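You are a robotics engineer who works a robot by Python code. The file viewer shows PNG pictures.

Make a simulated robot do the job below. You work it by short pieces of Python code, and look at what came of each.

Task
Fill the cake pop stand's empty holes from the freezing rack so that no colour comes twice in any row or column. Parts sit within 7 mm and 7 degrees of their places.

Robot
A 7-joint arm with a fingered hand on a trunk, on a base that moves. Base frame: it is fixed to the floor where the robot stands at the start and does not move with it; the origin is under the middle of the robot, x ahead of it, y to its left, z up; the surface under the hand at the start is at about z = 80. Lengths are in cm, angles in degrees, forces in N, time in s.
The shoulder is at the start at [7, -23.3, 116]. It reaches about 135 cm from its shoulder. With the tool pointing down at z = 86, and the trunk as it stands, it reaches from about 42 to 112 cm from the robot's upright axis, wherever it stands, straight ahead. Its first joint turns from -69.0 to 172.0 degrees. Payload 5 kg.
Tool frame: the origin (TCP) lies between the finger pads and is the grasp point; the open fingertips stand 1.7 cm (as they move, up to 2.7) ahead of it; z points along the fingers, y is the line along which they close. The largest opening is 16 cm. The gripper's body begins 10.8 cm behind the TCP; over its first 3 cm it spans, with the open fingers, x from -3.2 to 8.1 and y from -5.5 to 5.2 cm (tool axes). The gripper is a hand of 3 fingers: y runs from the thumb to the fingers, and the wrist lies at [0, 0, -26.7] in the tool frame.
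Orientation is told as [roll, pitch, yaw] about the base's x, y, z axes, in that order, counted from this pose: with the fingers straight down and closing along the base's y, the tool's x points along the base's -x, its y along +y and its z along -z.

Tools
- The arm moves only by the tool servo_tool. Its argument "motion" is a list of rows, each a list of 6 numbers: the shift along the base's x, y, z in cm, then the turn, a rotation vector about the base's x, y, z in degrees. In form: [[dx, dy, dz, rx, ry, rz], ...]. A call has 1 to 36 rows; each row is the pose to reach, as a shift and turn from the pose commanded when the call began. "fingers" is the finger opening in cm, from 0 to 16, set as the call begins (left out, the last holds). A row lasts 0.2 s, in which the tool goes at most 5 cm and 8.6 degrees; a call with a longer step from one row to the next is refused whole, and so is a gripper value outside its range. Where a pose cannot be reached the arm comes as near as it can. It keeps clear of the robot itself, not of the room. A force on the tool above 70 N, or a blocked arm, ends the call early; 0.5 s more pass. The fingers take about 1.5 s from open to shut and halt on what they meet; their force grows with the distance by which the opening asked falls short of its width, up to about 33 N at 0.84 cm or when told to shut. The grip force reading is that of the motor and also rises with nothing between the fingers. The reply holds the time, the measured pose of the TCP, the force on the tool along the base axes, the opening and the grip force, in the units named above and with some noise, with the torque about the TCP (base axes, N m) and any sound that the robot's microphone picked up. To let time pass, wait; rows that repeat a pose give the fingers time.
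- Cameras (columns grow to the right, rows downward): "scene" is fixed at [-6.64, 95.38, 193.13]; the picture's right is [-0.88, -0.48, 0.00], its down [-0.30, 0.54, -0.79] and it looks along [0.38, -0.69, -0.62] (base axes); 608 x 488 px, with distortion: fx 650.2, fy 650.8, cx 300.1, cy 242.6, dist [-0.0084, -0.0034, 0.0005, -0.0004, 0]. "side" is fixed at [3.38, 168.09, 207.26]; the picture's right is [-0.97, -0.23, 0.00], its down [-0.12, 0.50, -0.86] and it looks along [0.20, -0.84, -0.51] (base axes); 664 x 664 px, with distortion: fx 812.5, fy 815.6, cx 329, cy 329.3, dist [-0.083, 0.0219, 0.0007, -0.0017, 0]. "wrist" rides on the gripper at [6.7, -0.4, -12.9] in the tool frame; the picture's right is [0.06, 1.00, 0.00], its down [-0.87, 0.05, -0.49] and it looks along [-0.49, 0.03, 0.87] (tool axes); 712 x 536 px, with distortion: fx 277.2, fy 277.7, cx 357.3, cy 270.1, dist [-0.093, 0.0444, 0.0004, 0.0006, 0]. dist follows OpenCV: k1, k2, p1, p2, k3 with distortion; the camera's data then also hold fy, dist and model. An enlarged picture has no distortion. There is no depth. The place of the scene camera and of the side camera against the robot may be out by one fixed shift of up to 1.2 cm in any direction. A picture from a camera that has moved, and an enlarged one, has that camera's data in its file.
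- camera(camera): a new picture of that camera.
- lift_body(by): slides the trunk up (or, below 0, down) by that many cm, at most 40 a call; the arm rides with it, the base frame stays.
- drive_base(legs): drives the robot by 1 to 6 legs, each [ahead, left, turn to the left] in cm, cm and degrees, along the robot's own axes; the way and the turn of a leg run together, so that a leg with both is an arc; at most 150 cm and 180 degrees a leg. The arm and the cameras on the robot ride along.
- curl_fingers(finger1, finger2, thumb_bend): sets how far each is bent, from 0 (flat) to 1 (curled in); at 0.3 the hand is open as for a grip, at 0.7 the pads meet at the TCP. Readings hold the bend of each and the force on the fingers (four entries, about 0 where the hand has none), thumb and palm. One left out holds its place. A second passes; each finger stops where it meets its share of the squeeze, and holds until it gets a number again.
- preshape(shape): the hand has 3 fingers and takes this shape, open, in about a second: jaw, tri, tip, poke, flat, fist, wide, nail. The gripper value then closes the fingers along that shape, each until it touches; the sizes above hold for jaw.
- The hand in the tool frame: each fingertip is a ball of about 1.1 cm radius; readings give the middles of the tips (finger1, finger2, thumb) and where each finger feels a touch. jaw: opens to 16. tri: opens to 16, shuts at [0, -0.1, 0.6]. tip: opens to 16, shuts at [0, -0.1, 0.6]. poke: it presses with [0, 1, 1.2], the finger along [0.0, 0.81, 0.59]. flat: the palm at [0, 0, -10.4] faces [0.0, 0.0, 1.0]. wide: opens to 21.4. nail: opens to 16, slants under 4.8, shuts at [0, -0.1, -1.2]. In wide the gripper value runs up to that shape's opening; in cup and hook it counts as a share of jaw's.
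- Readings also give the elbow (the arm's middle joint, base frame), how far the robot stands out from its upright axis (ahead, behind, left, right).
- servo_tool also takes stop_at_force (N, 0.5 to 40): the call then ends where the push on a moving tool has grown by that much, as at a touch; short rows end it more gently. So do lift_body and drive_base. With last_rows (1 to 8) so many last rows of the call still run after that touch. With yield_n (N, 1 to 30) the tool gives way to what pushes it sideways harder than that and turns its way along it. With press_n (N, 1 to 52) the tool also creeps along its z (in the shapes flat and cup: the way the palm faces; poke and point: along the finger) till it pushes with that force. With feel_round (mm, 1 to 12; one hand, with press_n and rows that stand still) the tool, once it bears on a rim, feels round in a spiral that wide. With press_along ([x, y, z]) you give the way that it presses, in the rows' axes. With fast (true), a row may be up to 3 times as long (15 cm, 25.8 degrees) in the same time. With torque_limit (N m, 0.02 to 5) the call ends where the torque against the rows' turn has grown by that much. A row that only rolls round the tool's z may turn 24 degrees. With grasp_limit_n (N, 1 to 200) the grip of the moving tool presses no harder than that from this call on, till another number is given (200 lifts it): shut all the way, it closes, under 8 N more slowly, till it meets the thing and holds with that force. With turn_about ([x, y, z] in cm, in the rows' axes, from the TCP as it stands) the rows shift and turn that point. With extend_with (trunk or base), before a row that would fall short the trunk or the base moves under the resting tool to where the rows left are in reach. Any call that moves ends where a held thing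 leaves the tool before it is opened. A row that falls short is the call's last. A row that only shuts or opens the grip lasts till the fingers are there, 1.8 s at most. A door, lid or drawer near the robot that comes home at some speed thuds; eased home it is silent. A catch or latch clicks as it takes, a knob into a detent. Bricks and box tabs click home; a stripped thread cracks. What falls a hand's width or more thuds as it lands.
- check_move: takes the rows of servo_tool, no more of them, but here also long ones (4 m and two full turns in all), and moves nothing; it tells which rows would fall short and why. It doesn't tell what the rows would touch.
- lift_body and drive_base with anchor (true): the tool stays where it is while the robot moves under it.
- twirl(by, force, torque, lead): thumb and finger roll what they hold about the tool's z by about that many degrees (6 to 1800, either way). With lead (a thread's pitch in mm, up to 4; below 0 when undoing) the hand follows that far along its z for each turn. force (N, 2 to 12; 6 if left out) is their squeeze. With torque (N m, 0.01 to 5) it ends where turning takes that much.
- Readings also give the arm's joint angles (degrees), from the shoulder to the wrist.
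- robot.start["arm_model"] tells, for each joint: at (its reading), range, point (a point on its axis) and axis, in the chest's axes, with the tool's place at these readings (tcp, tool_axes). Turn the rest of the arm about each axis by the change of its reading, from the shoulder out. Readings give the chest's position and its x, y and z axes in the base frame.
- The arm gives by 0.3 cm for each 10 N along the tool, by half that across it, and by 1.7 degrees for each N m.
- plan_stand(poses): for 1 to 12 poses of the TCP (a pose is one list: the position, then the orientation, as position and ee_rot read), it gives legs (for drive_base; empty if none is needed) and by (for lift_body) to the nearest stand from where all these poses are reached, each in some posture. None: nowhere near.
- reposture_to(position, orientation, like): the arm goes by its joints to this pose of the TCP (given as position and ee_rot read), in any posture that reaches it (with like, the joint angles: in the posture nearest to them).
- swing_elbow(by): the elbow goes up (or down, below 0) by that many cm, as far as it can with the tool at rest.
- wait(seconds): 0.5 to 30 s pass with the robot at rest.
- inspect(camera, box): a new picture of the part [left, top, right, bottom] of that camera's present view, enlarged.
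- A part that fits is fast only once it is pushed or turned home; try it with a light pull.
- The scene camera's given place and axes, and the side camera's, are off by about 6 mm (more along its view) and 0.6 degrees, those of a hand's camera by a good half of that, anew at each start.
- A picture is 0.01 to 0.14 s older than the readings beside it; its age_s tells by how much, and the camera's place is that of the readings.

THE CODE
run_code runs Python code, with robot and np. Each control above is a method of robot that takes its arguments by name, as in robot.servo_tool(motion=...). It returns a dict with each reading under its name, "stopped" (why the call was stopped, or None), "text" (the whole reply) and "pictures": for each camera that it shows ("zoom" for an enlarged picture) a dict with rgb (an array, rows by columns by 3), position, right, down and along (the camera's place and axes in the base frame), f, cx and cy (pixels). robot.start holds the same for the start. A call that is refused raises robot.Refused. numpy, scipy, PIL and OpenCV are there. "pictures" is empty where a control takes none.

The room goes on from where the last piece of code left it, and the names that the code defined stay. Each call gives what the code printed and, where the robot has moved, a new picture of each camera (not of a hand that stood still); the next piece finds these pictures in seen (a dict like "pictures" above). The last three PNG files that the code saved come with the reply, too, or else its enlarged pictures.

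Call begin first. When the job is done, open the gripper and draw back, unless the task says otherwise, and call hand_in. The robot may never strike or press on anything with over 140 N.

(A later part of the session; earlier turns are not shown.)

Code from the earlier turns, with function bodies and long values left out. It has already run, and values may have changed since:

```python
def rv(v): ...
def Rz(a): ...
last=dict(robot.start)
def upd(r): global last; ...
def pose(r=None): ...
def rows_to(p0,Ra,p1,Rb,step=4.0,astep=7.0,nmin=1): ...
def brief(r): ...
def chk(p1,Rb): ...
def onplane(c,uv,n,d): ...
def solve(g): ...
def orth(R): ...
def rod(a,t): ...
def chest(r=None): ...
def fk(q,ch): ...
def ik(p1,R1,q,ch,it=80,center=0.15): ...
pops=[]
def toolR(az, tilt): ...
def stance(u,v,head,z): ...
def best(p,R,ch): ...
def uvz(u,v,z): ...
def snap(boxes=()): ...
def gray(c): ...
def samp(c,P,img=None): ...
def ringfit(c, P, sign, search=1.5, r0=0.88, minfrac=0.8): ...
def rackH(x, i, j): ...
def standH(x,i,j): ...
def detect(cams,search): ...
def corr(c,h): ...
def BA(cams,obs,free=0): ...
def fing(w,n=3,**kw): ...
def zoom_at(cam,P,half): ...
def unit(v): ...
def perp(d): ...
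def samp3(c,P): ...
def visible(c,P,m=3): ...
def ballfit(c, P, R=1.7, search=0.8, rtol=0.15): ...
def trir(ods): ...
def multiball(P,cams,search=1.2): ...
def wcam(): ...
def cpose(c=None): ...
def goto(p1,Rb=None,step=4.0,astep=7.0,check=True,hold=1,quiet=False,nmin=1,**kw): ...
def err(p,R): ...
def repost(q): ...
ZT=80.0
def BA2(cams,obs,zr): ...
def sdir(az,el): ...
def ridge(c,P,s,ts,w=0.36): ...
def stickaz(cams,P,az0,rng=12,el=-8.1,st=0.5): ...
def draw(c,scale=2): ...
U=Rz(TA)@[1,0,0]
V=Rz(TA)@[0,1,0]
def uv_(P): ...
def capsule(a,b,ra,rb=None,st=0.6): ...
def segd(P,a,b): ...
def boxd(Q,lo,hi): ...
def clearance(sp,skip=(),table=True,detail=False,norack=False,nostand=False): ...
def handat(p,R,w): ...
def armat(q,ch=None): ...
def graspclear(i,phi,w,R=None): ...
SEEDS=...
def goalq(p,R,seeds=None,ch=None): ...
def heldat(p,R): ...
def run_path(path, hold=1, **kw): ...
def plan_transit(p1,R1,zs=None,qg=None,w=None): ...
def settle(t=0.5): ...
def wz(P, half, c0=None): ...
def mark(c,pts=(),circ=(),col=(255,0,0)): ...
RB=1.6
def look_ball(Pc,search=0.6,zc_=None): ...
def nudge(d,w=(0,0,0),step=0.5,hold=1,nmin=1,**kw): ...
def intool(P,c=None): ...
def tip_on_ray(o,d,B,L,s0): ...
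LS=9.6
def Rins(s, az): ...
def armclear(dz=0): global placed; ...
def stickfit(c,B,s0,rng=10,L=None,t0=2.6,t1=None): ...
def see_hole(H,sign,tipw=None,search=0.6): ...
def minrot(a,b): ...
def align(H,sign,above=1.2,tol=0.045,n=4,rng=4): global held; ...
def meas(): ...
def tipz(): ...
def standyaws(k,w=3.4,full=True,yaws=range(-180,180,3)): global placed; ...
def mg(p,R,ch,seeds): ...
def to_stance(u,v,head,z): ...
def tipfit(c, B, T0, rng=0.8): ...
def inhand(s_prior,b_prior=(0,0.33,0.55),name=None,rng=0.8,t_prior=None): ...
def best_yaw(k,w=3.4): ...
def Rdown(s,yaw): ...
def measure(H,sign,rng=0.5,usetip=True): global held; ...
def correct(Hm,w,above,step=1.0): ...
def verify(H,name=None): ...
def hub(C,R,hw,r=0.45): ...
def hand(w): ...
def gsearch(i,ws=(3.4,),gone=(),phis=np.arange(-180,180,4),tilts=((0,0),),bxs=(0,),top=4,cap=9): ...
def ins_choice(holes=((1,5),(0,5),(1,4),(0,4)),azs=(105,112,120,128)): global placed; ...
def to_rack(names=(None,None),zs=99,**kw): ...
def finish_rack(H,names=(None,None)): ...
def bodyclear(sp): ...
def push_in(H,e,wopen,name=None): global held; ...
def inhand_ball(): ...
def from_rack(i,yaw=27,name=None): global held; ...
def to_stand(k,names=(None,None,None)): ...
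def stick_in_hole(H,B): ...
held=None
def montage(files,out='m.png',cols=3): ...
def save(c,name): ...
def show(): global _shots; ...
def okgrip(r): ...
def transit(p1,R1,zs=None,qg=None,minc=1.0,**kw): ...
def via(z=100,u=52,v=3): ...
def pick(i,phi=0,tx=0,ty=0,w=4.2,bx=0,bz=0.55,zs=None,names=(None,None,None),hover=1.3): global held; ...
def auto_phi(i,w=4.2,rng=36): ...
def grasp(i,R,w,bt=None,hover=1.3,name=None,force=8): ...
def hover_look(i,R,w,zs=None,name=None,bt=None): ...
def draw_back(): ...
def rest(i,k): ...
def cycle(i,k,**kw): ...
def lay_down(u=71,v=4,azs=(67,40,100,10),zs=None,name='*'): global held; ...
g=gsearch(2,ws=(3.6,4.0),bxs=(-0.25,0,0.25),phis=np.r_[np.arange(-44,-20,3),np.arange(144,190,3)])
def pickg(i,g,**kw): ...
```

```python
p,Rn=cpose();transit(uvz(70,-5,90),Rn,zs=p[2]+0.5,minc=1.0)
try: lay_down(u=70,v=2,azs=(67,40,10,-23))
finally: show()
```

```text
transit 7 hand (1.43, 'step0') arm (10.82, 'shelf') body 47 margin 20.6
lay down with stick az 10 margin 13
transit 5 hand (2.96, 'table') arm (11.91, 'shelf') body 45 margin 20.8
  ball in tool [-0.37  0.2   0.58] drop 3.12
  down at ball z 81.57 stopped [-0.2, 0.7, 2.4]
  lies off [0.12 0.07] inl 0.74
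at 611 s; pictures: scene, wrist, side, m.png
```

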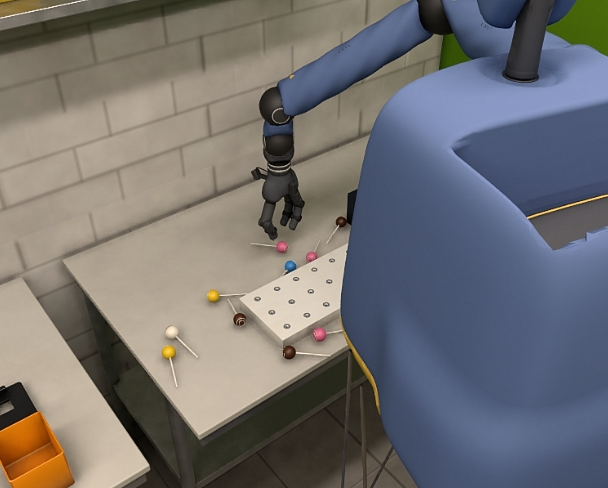

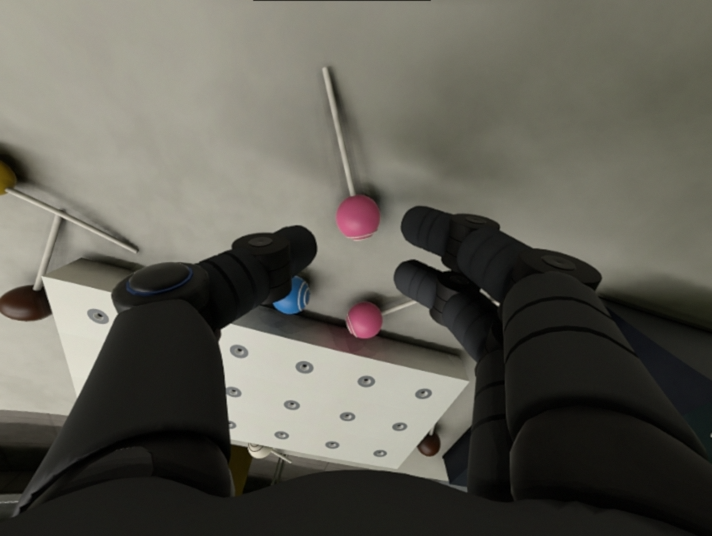

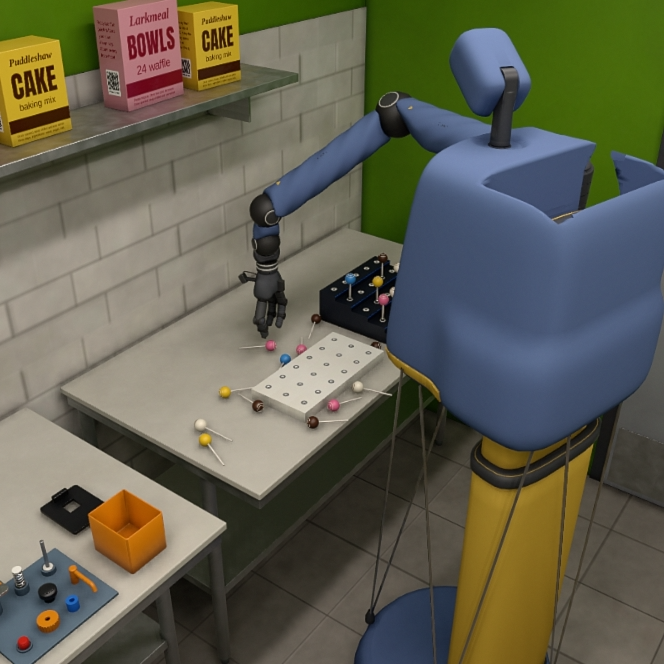

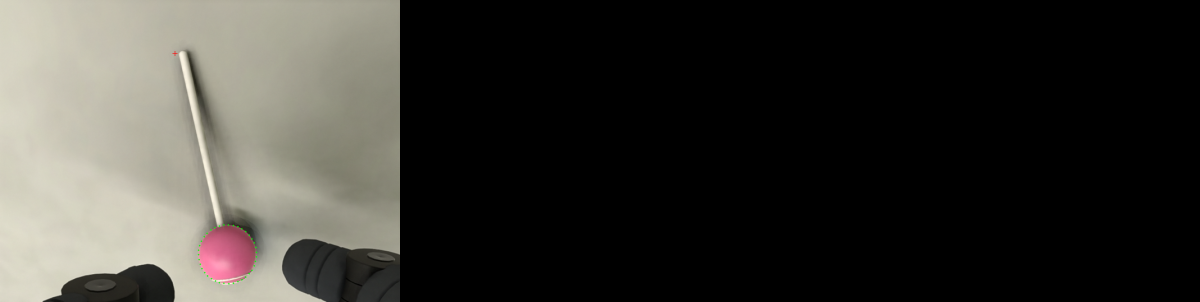

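```python
cycle(2,(2,2),phi=0,zs=89)
```

```text
transit 30 hand (4.08, 'pop2') arm (12.67, 'shelf') body 99 margin 16.0
pop 2 seen off [0.07 0.08] dz by size 0.10 inl 0.82
  az 8.4 (map 10.1) score 30
  clearance (1.62, 'stick2')
  corr [-0.01 -0.04  0.  ] -1.24 inl 0.74
  ball in tool [0.03 0.18 0.52]
  grip 2.38 7.9 [3.5, 3.1, 0.1, 0.0, 7.0, 0.0] [[0.99, 1.68, 0.6], [-1.02, 1.61, 0.57], [0.02, -1.28, 0.5]]
inhand b [-0.06  0.41  0.6 ] t [-9.56  0.24  1.99] dev 1.0 deg ball inl 0.47 drng 0.09 tip score 0.45/0.21
transit 6 hand (5.6, 'rack') arm (11.03, 'shelf') body 31 margin 14.7
rack choice ((0, 4), 105, 30, 4.52, 9.21) [  72.   13. -116.   63.  -54.   79.   91.]
transit 24 hand (3.8, 'rack') arm (9.12, 'shelf') body 29 margin 15.7
  arm when seated (8.8, (0, 0))
inhand b [-0.08  0.41  0.61] t [-9.57  0.25  2.04] dev 0.3 deg ball inl 0.52 drng 0.08 tip score 0.49/0.24
  hole-model [ 0.13 -0.17] r 0.842 tip->hole [ 0.2  -0.25 -3.93] lean 0.33
inhand b [-0.09  0.42  0.61] t [-9.58  0.25  2.05] dev 0.0 deg ball inl 0.54 drng 0.10 tip score 0.50/0.31
  hole-model [-0.01  0.05] r 0.852 tip->hole [ 0.    0.1  -2.24] lean 0.53
  depth 2.71 stopped F [0.0, -0.9, 0.3] open 2.36
  ball over hole [ 0.15 -0.09  6.87]
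  stick edges at 0.05 cm, strength 1.178
transit 25 hand (4.04, 'pop2') arm (8.94, 'shelf') body 99 margin 18.5
  corr [-0.01 -0.08  0.  ] -1.45 inl 0.83
  ball in tool [-0.03  0.35  0.5 ]
  grip 2.47 7.1 [2.9, 3.2, 0.0, 0.0, 6.3, 0.0] [[1.0, 1.53, 0.49], [-1.02, 1.49, 0.53], [0.0, -1.31, 0.51]]
inhand b [-0.08  0.31  0.59] t [-0.1   0.79 10.18] dev 2.8 deg ball inl 0.56 drng 0.09 tip score 0.34/0.23
hole (2, 2) P yaw 66 clear 1.29
transit 25 hand (3.98, (2, 1)) arm (18.65, 'shelf') body 29 margin 9.9
inhand b [-0.07  0.32  0.55] t [-0.15  0.7  10.15] dev 0.7 deg ball inl 0.71 drng -0.02 tip score 0.46/0.28
  hole-model [ 0.04 -0.03] r 0.853 tip->hole [-0.06  0.04 -5.94] lean 0.59
inhand b [-0.07  0.33  0.55] t [-0.22  0.6  10.15] dev 0.7 deg ball inl 0.73 drng -0.02 tip score 0.40/0.27
  hole-model [-0.01  0.03] r 0.851 tip->hole [-0.17 -0.14 -1.29] lean 1.65
inhand b [-0.07  0.33  0.55] t [-0.21  0.58 10.15] dev 0.1 deg ball inl 0.74 drng -0.02 tip score 0.32/0.25
  hole-model [-0.05  0.04] r 0.852 tip->hole [-0.02  0.02 -1.4 ] lean 0.24
  depth 2.75 stopped F [0.0, 0.2, 0.1] open 2.54
  ball over hole [-0.    0.17  6.85]
  stick edges at -0.04 cm, strength 1.114
  standing: ball off [-0.1   0.06] height by size 6.88 inl 0.93
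at 687 s; pictures: scene, wrist, side, m.png
```

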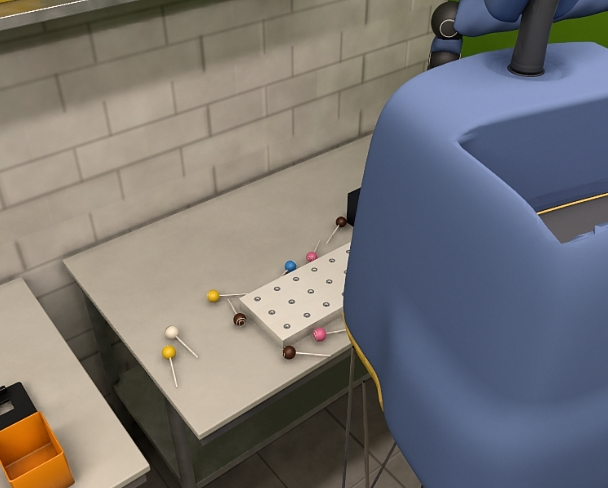

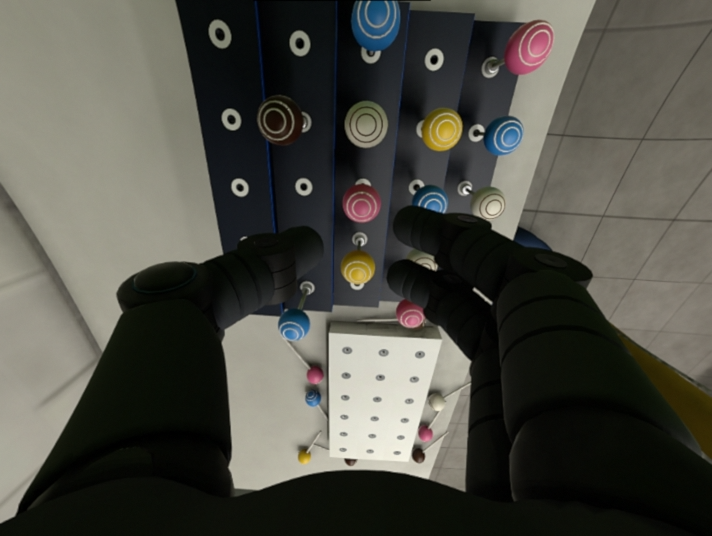

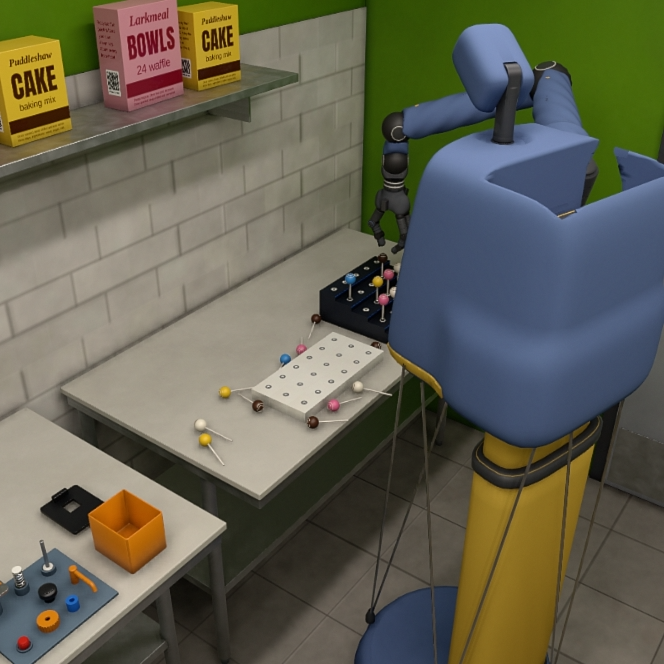

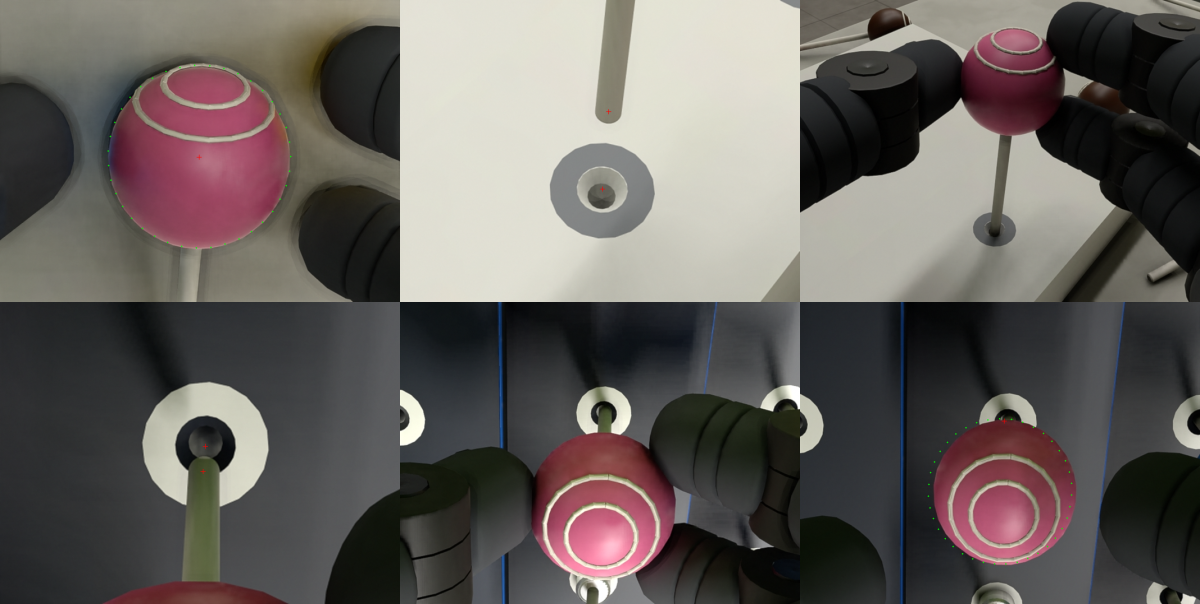

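```python
def withm(i,gs):
    P=pops[i]
    for g in gs:
        R=toolR(P['az']+g[2],0)@rv([g[3],g[4],0]);a=goalq(P['c']+[0,0,0.5],R,SEEDS[:3]);b=goalq(P['c']+[0,0,14],R,SEEDS[:3])
        print(i,g,'margin %.0f %.0f'%(a[0],b[0]),None if a[1] is None else a[1].round())
g=gsearch(3,ws=(3.6,4.0),bxs=(-0.25,0,0.25),phis=np.r_[np.arange(-50,-20,3),np.arange(130,175,3)]);withm(3,g)
g2=gsearch(3,ws=(4.0,),bxs=(-0.25,0,0.25),tilts=((0,-8),(0,8)),phis=np.r_[np.arange(-50,-20,3),np.arange(130,175,3)]);withm(3,g2)
```

```text
3 (1.33, 'step0', 154, 0, 0, 4.0, -0.25, 0.55) margin 14 13 [  76.   28. -101.   78.  -70.   -9.  126.]
3 (0.36, 'step0', 133, 0, 0, 4.0, -0.25, 0.55) margin 12 10 [ 73.  28. -97.  77. -72. -11. 146.]
3 (0.25, 'stick3', -32, 0, 0, 4.0, 0.25, 0.55) margin 17 15 [  78.   27. -106.   78.  -67.   -6.  -46.]
3 (1.49, 'step0', 157, 0, -8, 4.0, -0.25, 0.79) margin 12 11 [  78.   24. -106.   78.  -72.  -13.  129.]
3 (0.52, 'step0', 136, 0, -8, 4.0, -0.25, 0.79) margin 9 8 [  77.   23. -104.   75.  -75.  -11.  148.]
3 (0.39, 'stick3', -29, 0, 8, 4.0, 0.25, 0.79) margin 14 13 [  80.   23. -111.   78.  -70.   -9.  -44.]
3 (-0.11, 'stick3', -50, 0, -8, 4.0, -0.25, 0.79) margin 21 18 [ 74.  32. -99.  80. -63.  -6. -33.]
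at 687 s; pictures: none, as the robot has not moved
```

```python
def prep(i,g,z=99):
    if cpose()[0]@V<-15: via(104)
    R=toolR(pops[i]['az']+g[2],0)@rv([g[3],g[4],0]);transit(uvz(54,3,z),R,zs=z,fingers=g[5])
prep(3,g[0])
try: pickg(3,g[0],zs=94)
finally: show()
```

```text
transit 14 hand (5.86, (1, 0)) arm (20.38, 'shelf') body 99 margin 11.7
transit 32 hand (13.85, 'rack') arm (19.6, 'shelf') body 99 margin 5.0
transit 11 hand (1.36, 'step0') arm (9.73, 'shelf') body 99 margin 8.4
pop 3 seen off [-0.09 -0.08] dz by size -0.13 inl 0.79
  az 90.9 (map 91.1) score 30
  clearance (1.18, 'step0')
  corr [-0.04 -0.14  0.  ] -2.31 inl 0.59
  corr [0.08 0.16 0.  ] -0.83 inl 0.68
  ball in tool [-0.28  0.29  0.64]
  grip 2.37 6.2 [1.4, 2.9, 0.0, 0.0, 4.2, 0.0] [[0.82, 1.2, 0.64], [-1.12, 1.51, 0.62], [-0.05, -1.52, 0.41]]
at 712 s; pictures: scene, wrist, side, m.png
```

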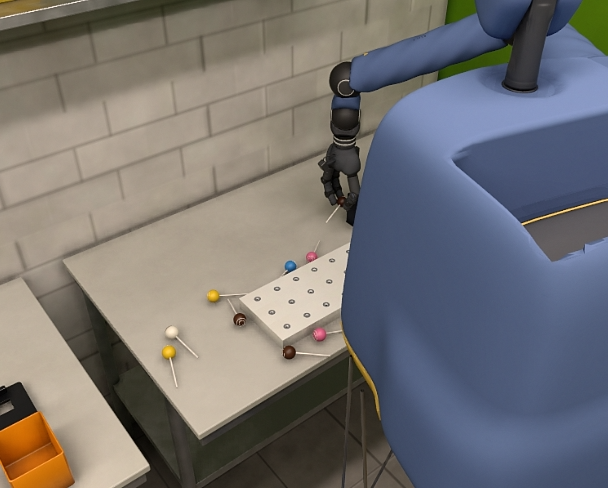

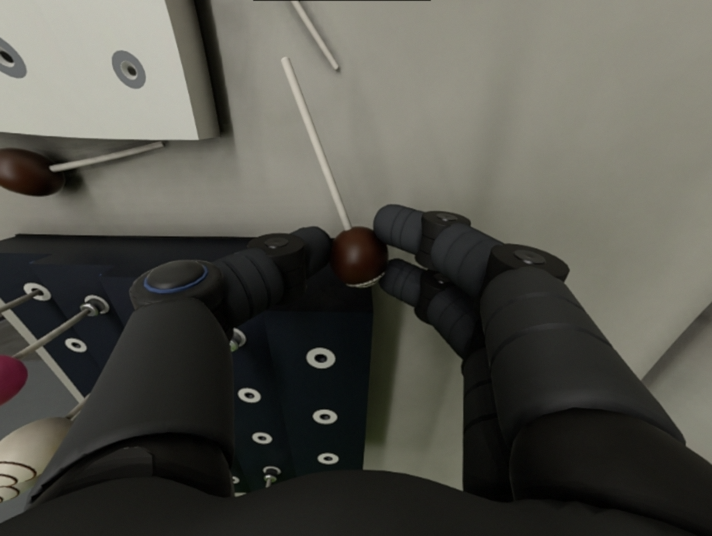

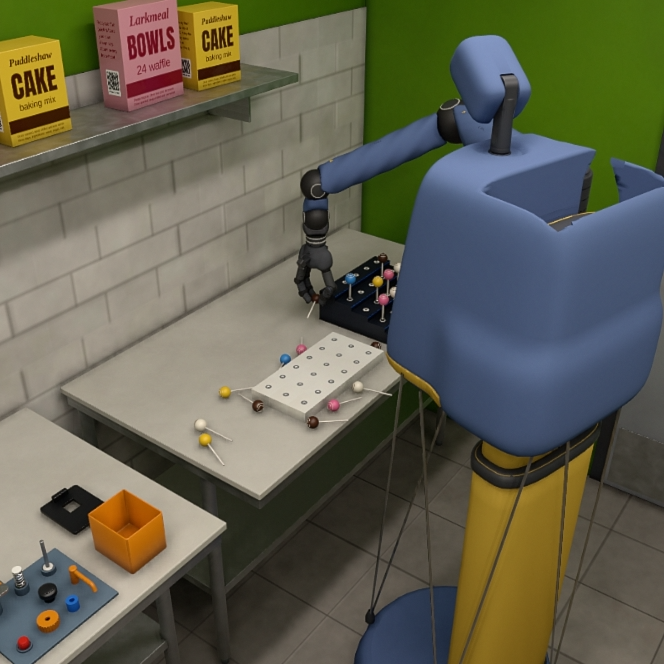

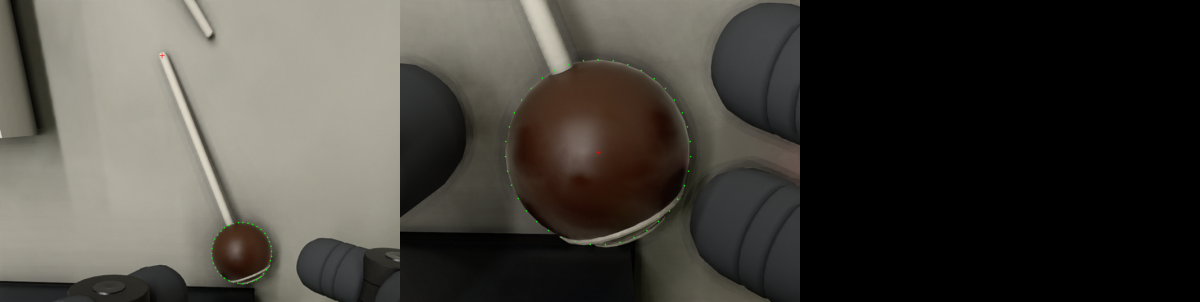

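```python
p,Rn=cpose();transit(uvz(70,-5,90),Rn,zs=p[2]+0.5,minc=0.8)
try: lay_down(u=70,v=2,azs=(91,67,100))
except BaseException: show();raise
cycle(3,(4,1),phi=0,zs=89)
```

```text
transit 6 hand (0.66, 'step0') arm (11.83, 'shelf') body 43 margin 12.2
Traceback (most recent call last):
  File "code58", line 1, in <module>
    p,Rn=cpose();transit(uvz(70,-5,90),Rn,zs=p[2]+0.5,minc=0.8)
                 ~~~~~~~^^^^^^^^^^^^^^^^^^^^^^^^^^^^^^^^^^^^^^^
  File "code47", line 26, in transit
    assert cl[0]>minc and ca[0]>2.5 and bc>1,'too close'
           ^^^^^^^^^^^^^^^^^^^^^^^^^^^^^^^^^
AssertionError: too close
at 712 s; pictures: none, as the robot has not moved
```

```python
r=nudge(V*4+U*0.5,step=0.8,stop_at_force=3);assert not r['stopped']
p,Rn=cpose();transit(uvz(70,-5,90),Rn,zs=p[2]+0.5)
try: lay_down(u=70,v=2,azs=(91,67,100))
except BaseException: show();raise
cycle(3,(4,1),phi=0,zs=89)
```

```text
transit 5 hand (4.47, 'step0') arm (11.83, 'shelf') body 43 margin 12.2
lay down with stick az 100 margin 13
transit 5 hand (3.0, 'table') arm (11.85, 'shelf') body 40 margin 12.8
  ball in tool [-0.41  0.16  0.65] drop 2.93
  down at ball z 81.64 stopped [0.0, -0.2, 1.0]
  lies off [-0.17  0.12] inl 0.73
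transit 38 hand (4.08, 'pop3') arm (12.76, 'shelf') body 99 margin 13.9
pop 3 seen off [-0.18  0.16] dz by size -0.31 inl 0.66
  az 96.9 (map 100.1) score 30
  clearance (1.62, 'stick3')
  corr [ 0.   -0.04  0.  ] -1.39 inl 0.67
  ball in tool [0.01 0.28 0.51]
  grip 2.22 8.2 [3.7, 3.7, 0.0, 0.0, 7.5, 0.0] [[0.96, 1.49, 0.69], [-1.0, 1.43, 0.61], [-0.04, -1.42, 0.5]]
inhand b [0.04 0.27 0.49] t [-9.46  0.3   1.85] dev 0.1 deg ball inl 0.63 drng -0.20 tip score 0.44/0.19
transit 6 hand (5.71, 'rack') arm (11.51, 'shelf') body 26 margin 17.0
rack choice ((0, 4), 105, 30, 4.34, 9.0) [  72.   13. -115.   63.  -54.   79.   93.]
transit 36 hand (3.8, 'rack') arm (10.31, 'shelf') body 26 margin 17.1
  arm when seated (8.15, (0, 0))
inhand b [-0.04  0.28  0.58] t [-9.55  0.35  1.9 ] dev 0.3 deg ball inl 0.57 drng 0.01 tip score 0.49/0.24
  hole-model [0.06 0.09] r 0.846 tip->hole [-0.04  0.12 -3.9 ] lean 0.41
inhand b [-0.04  0.27  0.58] t [-9.54  0.34  1.91] dev 0.1 deg ball inl 0.61 drng -0.00 tip score 0.49/0.31
  hole-model [0.14 0.09] r 0.849 tip->hole [-0.02 -0.05 -2.01] lean 0.56
  depth 2.68 stopped F [-0.3, 0.1, 1.3] open 2.13
  ball over hole [-0.16  0.01  6.93]
  stick edges at -0.03 cm, strength 1.136
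transit 25 hand (3.89, 'pop3') arm (9.13, 'shelf') body 99 margin 18.6
  corr [0.13 0.08 0.  ] -1.31 inl 0.67
  ball in tool [0.07 0.34 0.52]
  grip 2.5 7.1 [2.3, 2.6, 0.0, 0.0, 5.1, 0.1] [[0.95, 1.37, 0.47], [-0.91, 1.43, 0.49], [-0.04, -1.35, 0.39]]
inhand b [-0.15  0.21  0.68] t [-0.31  0.29 10.28] dev 1.1 deg ball inl 0.64 drng 0.30 tip score 0.48/0.27
hole (4, 1) C yaw 30 clear 0.61
transit 23 hand (4.13, (3, 0)) arm (19.22, 'shelf') body 27 margin 8.0
inhand b [-0.13  0.19  0.51] t [-0.26  0.3  10.11] dev 0.3 deg ball inl 0.58 drng -0.04 tip score 0.49/0.27
  hole-model [0.1  0.12] r 0.850 tip->hole [ 0.26  0.27 -6.03] lean 0.46
inhand b [-0.13  0.2   0.52] t [-0.28  0.32 10.11] dev 0.1 deg ball inl 0.51 drng -0.04 tip score 0.37/0.30
  hole-model [0.1  0.05] r 0.850 tip->hole [-0.15 -0.13 -1.3 ] lean 0.45
inhand b [-0.13  0.2   0.52] t [-0.27  0.28 10.11] dev 0.2 deg ball inl 0.49 drng -0.04 tip score 0.41/0.28
  hole-model [-0.04  0.  ] r 0.849 tip->hole [-0.02  0.06 -1.26] lean 0.47
  depth 2.70 stopped F [-0.2, -0.5, 1.5] open 2.49
  ball over hole [0.22 0.04 6.89]
  stick edges at 0.05 cm, strength 0.766
  standing: ball off [ 0.05 -0.01] height by size 6.58 inl 0.66
at 804 s; pictures: scene, wrist, side, m.png
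```

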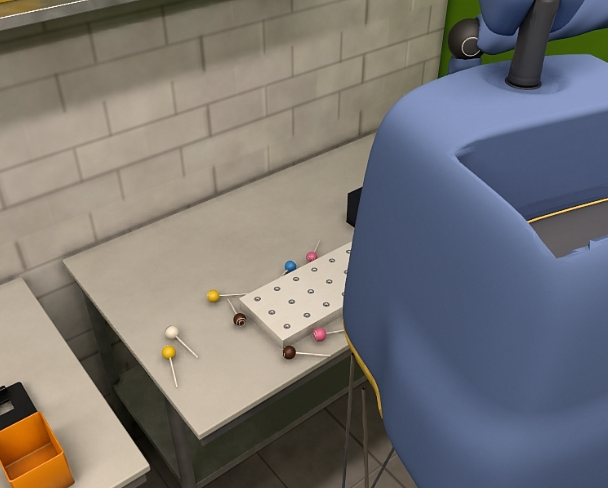

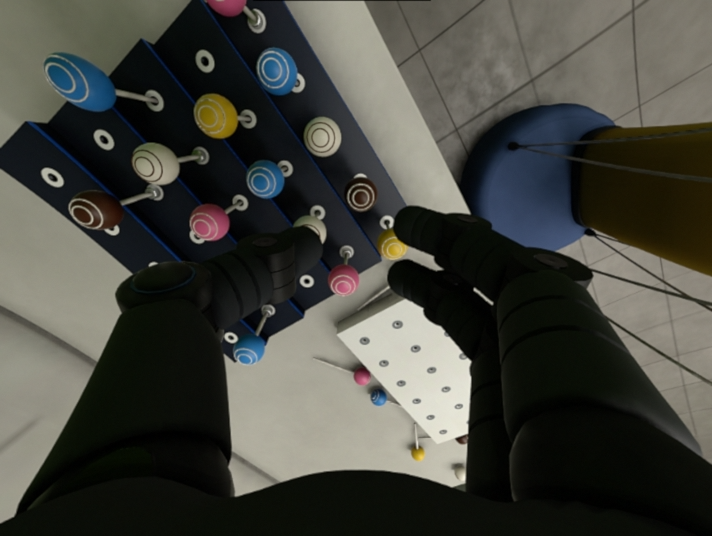

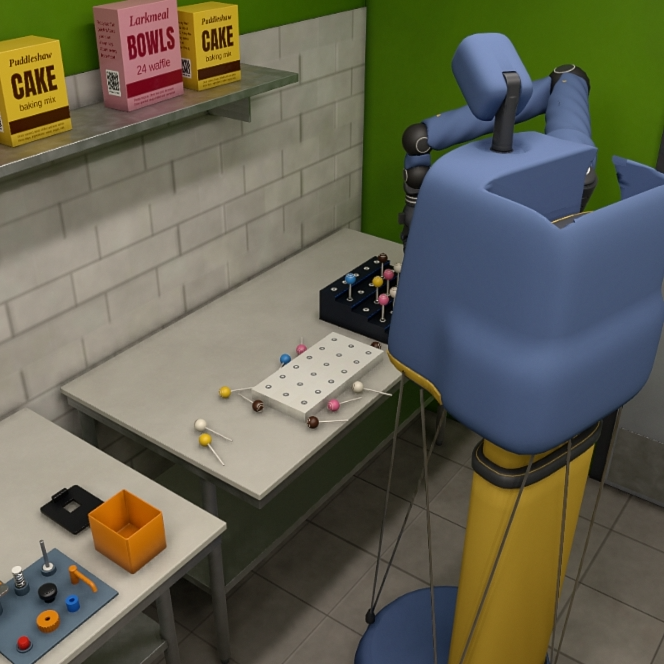

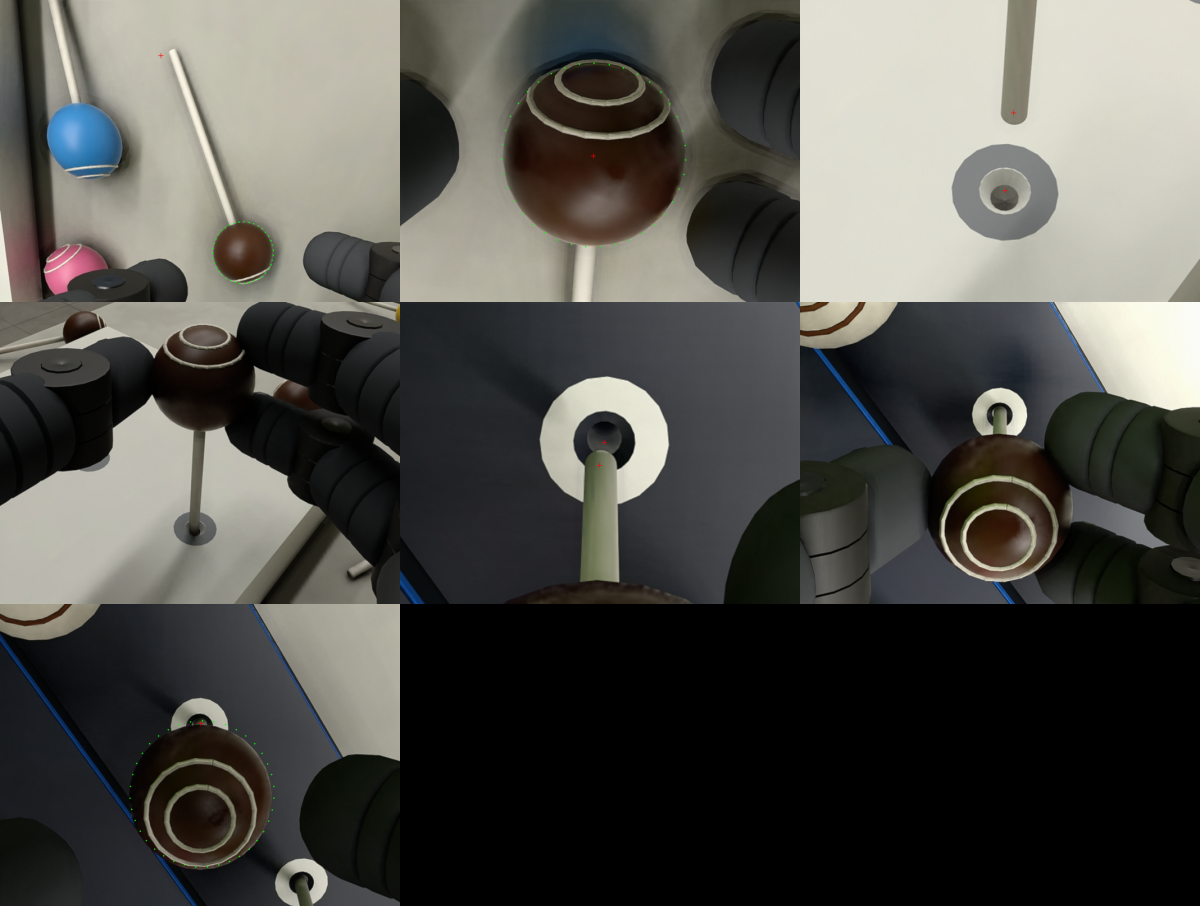

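```python
tl2=[(0,0),(0,-12),(0,12),(8,0),(-8,0),(0,-7),(0,7)]
G={}
for i,ph in [(6,np.arange(21,66,3)),(13,np.arange(108,150,3)),(15,np.r_[np.arange(138,174,3),np.arange(-51,-21,3)]),(14,np.r_[np.arange(105,135,3),np.arange(-96,-69,3)]),(7,np.arange(54,84,3)),(17,np.arange(63,87,3))]:
    G[i]=gsearch(i,ws=(3.7,4.2),bxs=(-0.5,-0.25,0,0.25,0.5),tilts=tl2,phis=ph,top=2,cap=0.9);withm(i,G[i])
```

```text
6 (0.75, 'pop7', 39, 0, 12, 3.7, 0.25, 0.93) margin 16 16 [  83.   16. -114.   84.  -68.    7.   66.]
6 (0.18, 'stick6', 60, 0, 12, 4.2, 0.5, 0.98) margin 14 15 [  84.   13. -117.   84.  -70.    6.   48.]
13 (0.93, 'stick13', 129, 0, 0, 4.2, 0, 0.55) margin 15 18 [  80.   -2. -117.  112.  -69.  -20.   97.]
13 (0.73, 'stick13', 108, 8, 0, 4.2, 0.5, 0.95) margin 12 13 [  82.   -9. -120.  108.  -72.  -12.  122.]
15 (0.48, 'stick15', -36, -8, 0, 3.7, 0.25, 0.98) margin 14 13 [  84.   11. -124.  120.  -70.  -22.  -85.]
15 (0.44, 'stick14', 153, -8, 0, 3.7, 0, 0.98) margin 18 12 [  73.   29. -110.  122.  -66.  -24.   66.]
14 (0.69, 'stick14', 120, 8, 0, 4.2, -0.25, 0.95) margin 13 16 [  84.   -1. -123.  116.  -71.  -20.   89.]
14 (0.45, 'rack', -84, -8, 0, 3.7, 0.25, 0.98) margin 14 16 [  84.   -1. -122.  115.  -70.  -16.  -69.]
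7 (0.53, 'pop6', 69, 0, -12, 4.2, -0.5, 0.98) margin 17 17 [  84.    9. -117.   82.  -67.    9. -115.]
17 (0.38, 'stick17', 75, 0, -12, 4.2, -0.5, 0.98) margin 21 18 [ 69.  50. -98. 112. -63. -13. -46.]
at 804 s; pictures: none, as the robot has not moved
```

```python
def relocate(i,g,azs=(67,40,100,10,-23,130),zs=93):
    try:
        prep(i,g);pickg(i,g,zs=zs)
        p,Rn=cpose()
        if p@U<60: transit(uvz(55,4,91),Rn,zs=91)
        lay_down(u=70,v=2,azs=azs,zs=91)
    finally: show()
relocate(13,G[13][0])
```

```text
transit 14 hand (8.29, (3, 0)) arm (21.85, 'shelf') body 99 margin 9.9
transit 9 hand (13.85, 'rack') arm (20.02, 'shelf') body 99 margin 17.0
transit 12 hand (3.62, 'rack') arm (21.77, 'shelf') body 99 margin 16.5
pop 13 seen off [0.2  0.19] dz by size -0.46 inl 0.60
  az -149.8 (map -150.8) score 30
  clearance (0.89, 'rack')
  corr [-0.02  0.05  0.  ] -2.16 inl 0.89
  corr [-0.06  0.03  0.  ] -1.05 inl 0.87
  ball in tool [0.04 0.3  0.53]
  grip 2.51 7.0 [2.2, 2.3, 0.1, 0.0, 4.7, 0.0] [[0.97, 1.48, 0.54], [-0.9, 1.35, 0.55], [0.05, -1.42, 0.49]]
transit 11 hand (5.65, 'rack') arm (21.41, 'shelf') body 7 margin 16.7
lay down with stick az 130 margin 12
transit 17 hand (0.07, 'pop7') arm (11.25, 'shelf') body 28 margin 13.4
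Traceback (most recent call last):
  File "code61", line 8, in <module>
    relocate(13,G[13][0])
    ~~~~~~~~^^^^^^^^^^^^^
  File "code61", line 6, in relocate
    lay_down(u=70,v=2,azs=azs,zs=91)
    ~~~~~~~~^^^^^^^^^^^^^^^^^^^^^^^^
  File "code53", line 9, in lay_down
    transit(B-R@held['b']+[0,0,3],R,zs=zs or max(p[2],90))
    ~~~~~~~^^^^^^^^^^^^^^^^^^^^^^^^^^^^^^^^^^^^^^^^^^^^^^^
  File "code47", line 26, in transit
    assert cl[0]>minc and ca[0]>2.5 and bc>1,'too close'
           ^^^^^^^^^^^^^^^^^^^^^^^^^^^^^^^^^
AssertionError: too close
at 827 s; pictures: scene, wrist, side, m.png
```

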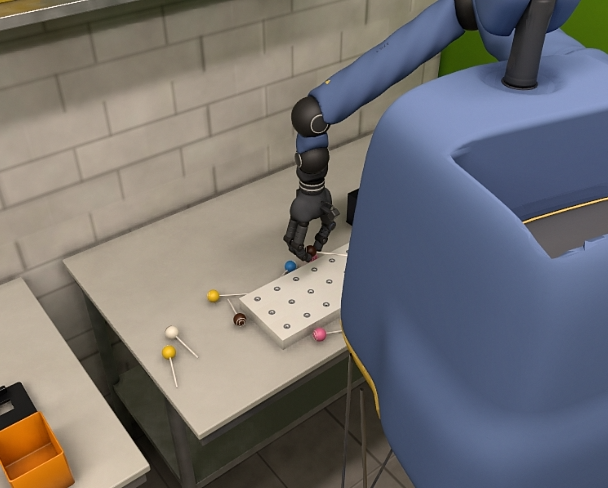

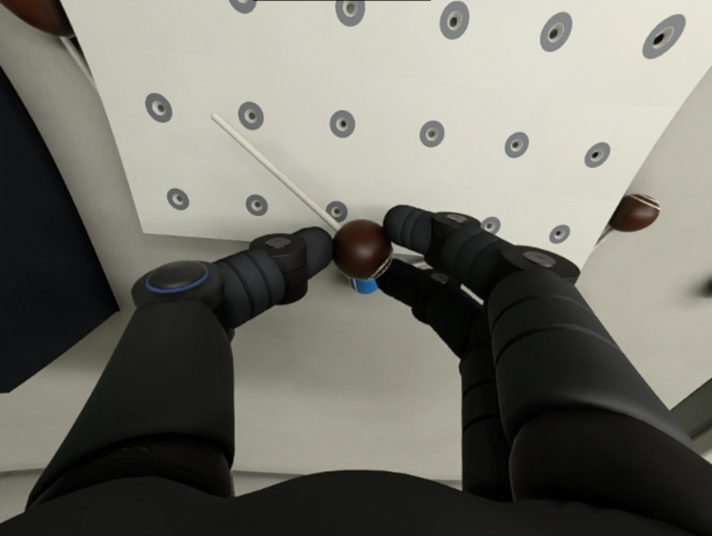

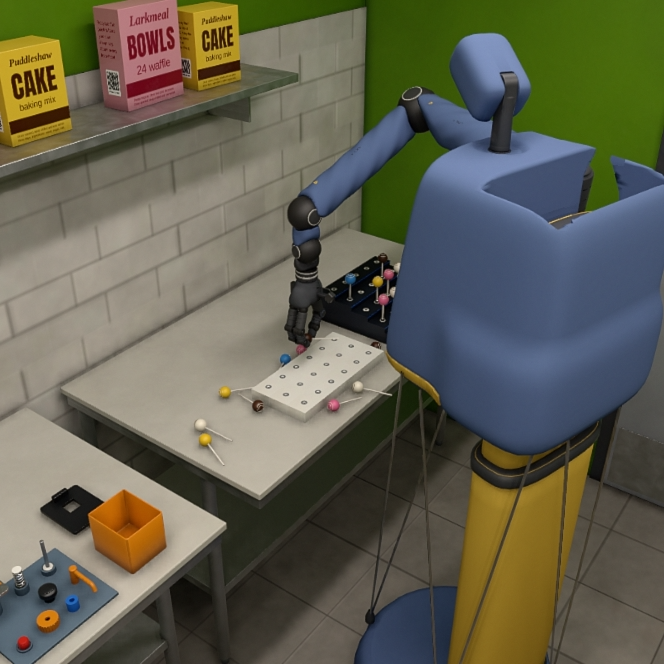

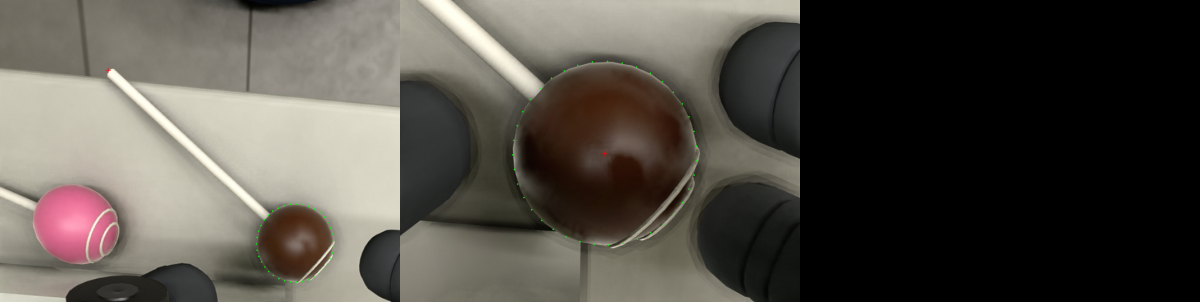

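```python
def relocate(i,g,azs=(67,40,10,-23,-55),zs=93):
    try:
        prep(i,g);pickg(i,g,zs=zs)
        p,Rn=cpose()
        if p@U<60: transit(uvz(55,4,91),Rn,zs=91)
        lay_down(u=70,v=2,azs=azs,zs=91)
    except BaseException: show();raise
try: lay_down(u=70,v=2,azs=(67,40,10,-23,-55),zs=91)
except BaseException: show();raise
cycle(13,(3,4),phi=0,zs=89)
```

```text
lay down with stick az -55 margin 12
transit 20 hand (3.0, 'table') arm (10.94, 'shelf') body 28 margin 16.9
  ball in tool [-0.01  0.27  0.65] drop 3.04
  down at ball z 81.43 stopped [-0.1, -0.4, 1.7]
  lies off [-0.12 -0.13] inl 0.60
transit 25 hand (4.08, 'pop13') arm (12.56, 'shelf') body 99 margin 15.7
pop 13 seen off [ 0.22 -0.14] dz by size -0.30 inl 0.66
  az -55.2 (map -55.0) score 30
  clearance (1.62, 'stick13')
  corr [0.1  0.01 0.  ] -1.29 inl 0.60
  ball in tool [-0.02  0.14  0.54]
  grip 2.33 8.0 [2.6, 3.6, 0.0, 0.1, 6.5, 0.0] [[0.93, 1.57, 0.64], [-1.02, 1.63, 0.69], [-0.05, -1.32, 0.54]]
inhand b [-0.04  0.37  0.62] t [-9.55 -0.02  1.83] dev 2.5 deg ball inl 0.53 drng 0.11 tip score 0.30/0.16
transit 6 hand (5.58, 'rack') arm (11.04, 'shelf') body 32 margin 14.2
rack choice ((0, 4), 105, 30, 4.57, 8.65) [  73.   14. -114.   65.  -54.   79.   91.]
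transit 19 hand (3.8, 'rack') arm (11.82, 'shelf') body 29 margin 15.8
  arm when seated (7.85, (0, 0))
inhand b [-0.05  0.38  0.62] t [-9.52 -0.    2.17] dev 2.1 deg ball inl 0.67 drng 0.09 tip score 0.50/0.23
  hole-model [0.03 0.05] r 0.844 tip->hole [ 0.12 -0.35 -3.87] lean 1.76
inhand b [-0.06  0.38  0.61] t [-9.51 -0.02  2.22] dev 0.4 deg ball inl 0.58 drng 0.07 tip score 0.50/0.28
  hole-model [0.03 0.05] r 0.843 tip->hole [-0.01 -0.15 -2.01] lean 0.68
  depth 2.75 no stop F [0.1, -0.3, 1.7] open 2.42
  ball over hole [ 0.07 -0.11  6.86]
  stick edges at 0.08 cm, strength 0.865
transit 25 hand (4.12, 'pop13') arm (9.28, 'shelf') body 99 margin 18.8
  corr [-0.04  0.04  0.  ] -1.31 inl 0.69
  ball in tool [0.04 0.31 0.51]
  grip 2.23 8.1 [3.1, 3.7, 0.0, 0.0, 7.0, 0.0] [[1.05, 1.52, 0.67], [-0.98, 1.37, 0.61], [0.06, -1.41, 0.53]]
inhand b [-0.09  0.29  0.64] t [-0.19  0.41 10.24] dev 0.9 deg ball inl 0.76 drng 0.19 tip score 0.48/0.27
hole (3, 4) C yaw 114 clear 0.93
transit 29 hand (3.88, (2, 1)) arm (19.0, 'shelf') body 29 margin 5.8
inhand b [-0.08  0.25  0.57] t [-0.27  0.48 10.16] dev 0.9 deg ball inl 0.48 drng 0.01 tip score 0.45/0.22
  hole-model [0.02 0.08] r 0.855 tip->hole [ 0.08 -0.07 -6.16] lean 0.84
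inhand b [-0.09  0.25  0.63] t [-0.32  0.5  10.23] dev 0.2 deg ball inl 0.52 drng 0.14 tip score 0.43/0.21
  hole-model [0.   0.08] r 0.848 tip->hole [-0.02 -0.1  -1.14] lean 0.49
  depth 2.81 no stop F [-0.5, -1.0, 0.1] open 2.3
  ball over hole [-0.03 -0.06  6.86]
  stick edges at 0.00 cm, strength 0.959
  standing: ball off [ 0.04 -0.15] height by size 6.62 inl 0.78
at 912 s; pictures: scene, wrist, side, m.png
```

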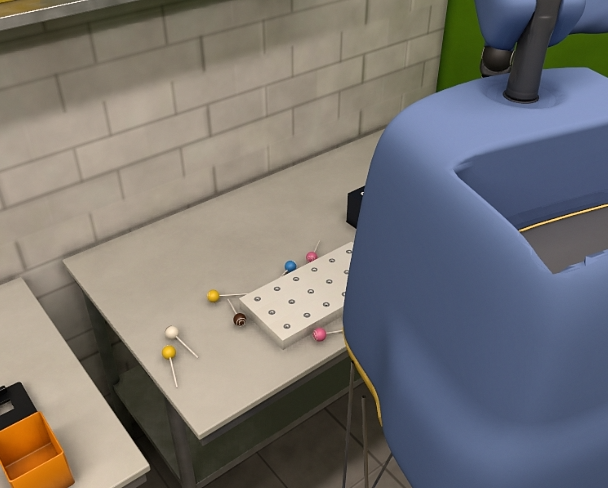

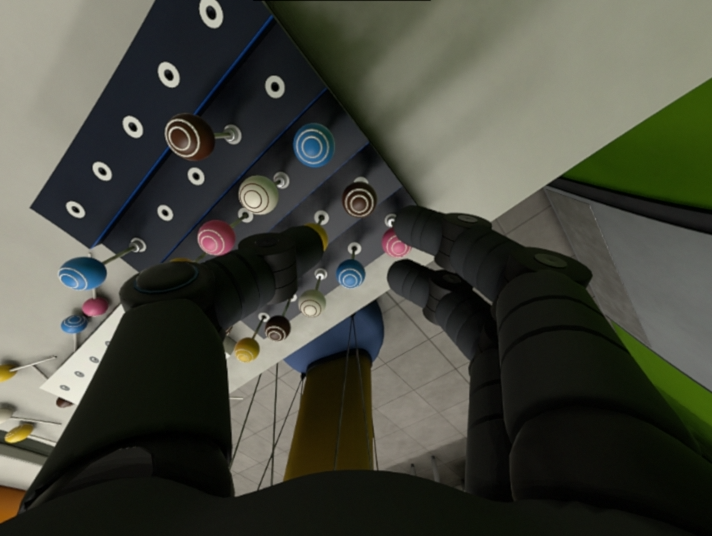

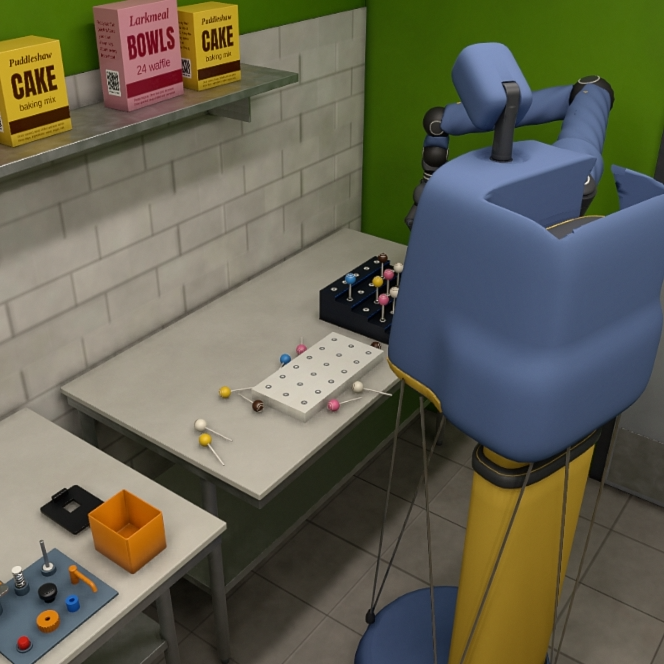

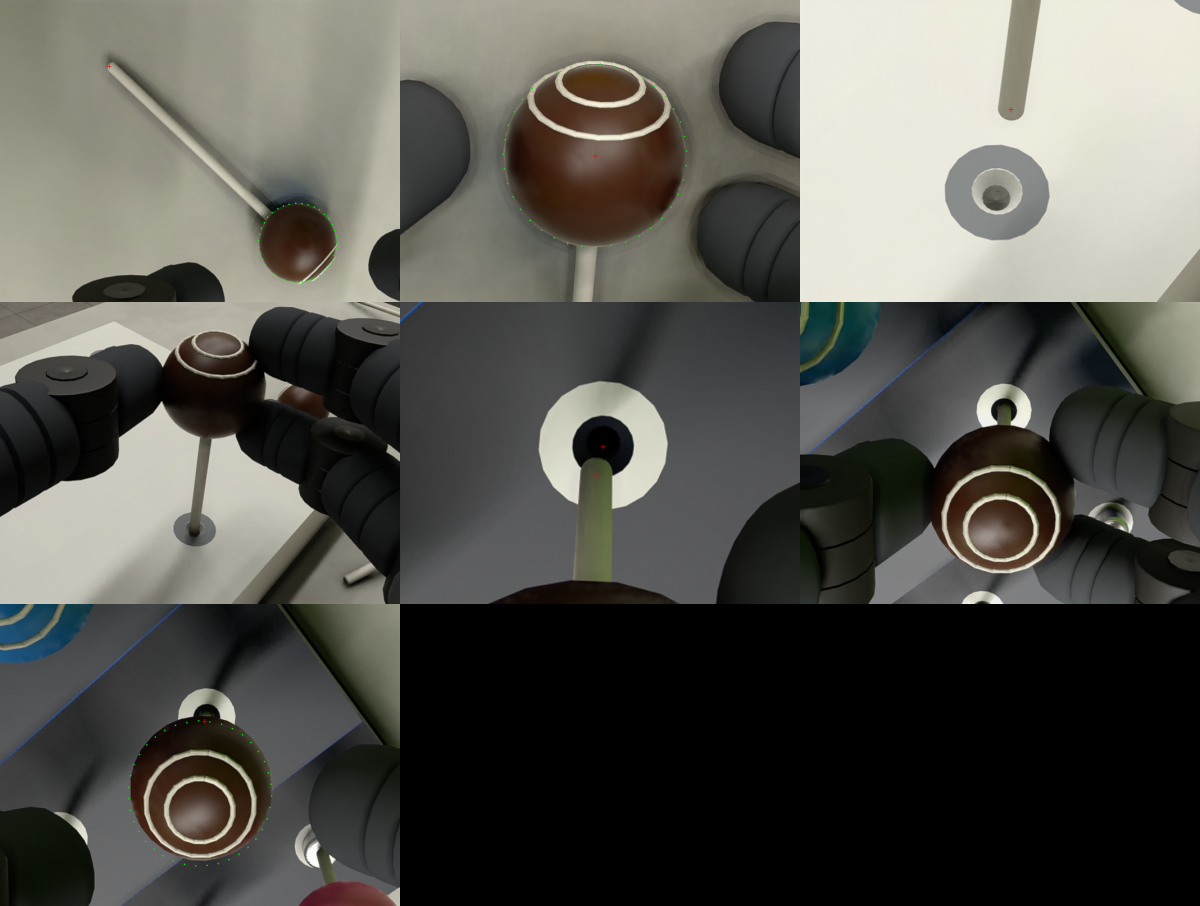

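```python
relocate(14,G[14][0]);show()
```

```text
transit 19 hand (7.22, (2, 1)) arm (21.7, 'green') body 99 margin 8.4
transit 22 hand (13.38, 'rack') arm (21.36, 'shelf') body 99 margin 15.4
transit 10 hand (3.44, 'rack') arm (22.9, 'shelf') body 99 margin 14.8
pop 14 seen off [ 0.09 -0.05] dz by size -0.09 inl 0.82
  az -130.0 (map -130.1) score 30
  clearance (0.61, 'rack')
  corr [-0.04 -0.02  0.  ] -2.22 inl 0.90
  corr [-0.02 -0.05  0.01] -0.99 inl 0.90
  ball in tool [-0.28  0.19  0.97]
  grip 2.26 6.3 [2.2, 3.1, 0.0, 0.0, 5.2, 0.0] [[0.88, 1.16, 0.67], [-1.13, 1.42, 0.66], [-0.07, -1.36, 0.68]]
transit 9 hand (5.21, 'rack') arm (22.19, 'shelf') body 11 margin 15.3
lay down with stick az -55 margin 12
transit 15 hand (2.99, 'table') arm (13.5, 'shelf') body 31 margin 15.9
  ball in tool [-0.31  0.18  0.99] drop 2.82
  down at ball z 81.61 stopped [0.4, 0.1, 1.0]
  lies off [-0.2  -0.04] inl 0.67
at 949 s; pictures: scene, wrist, side, m.png
```

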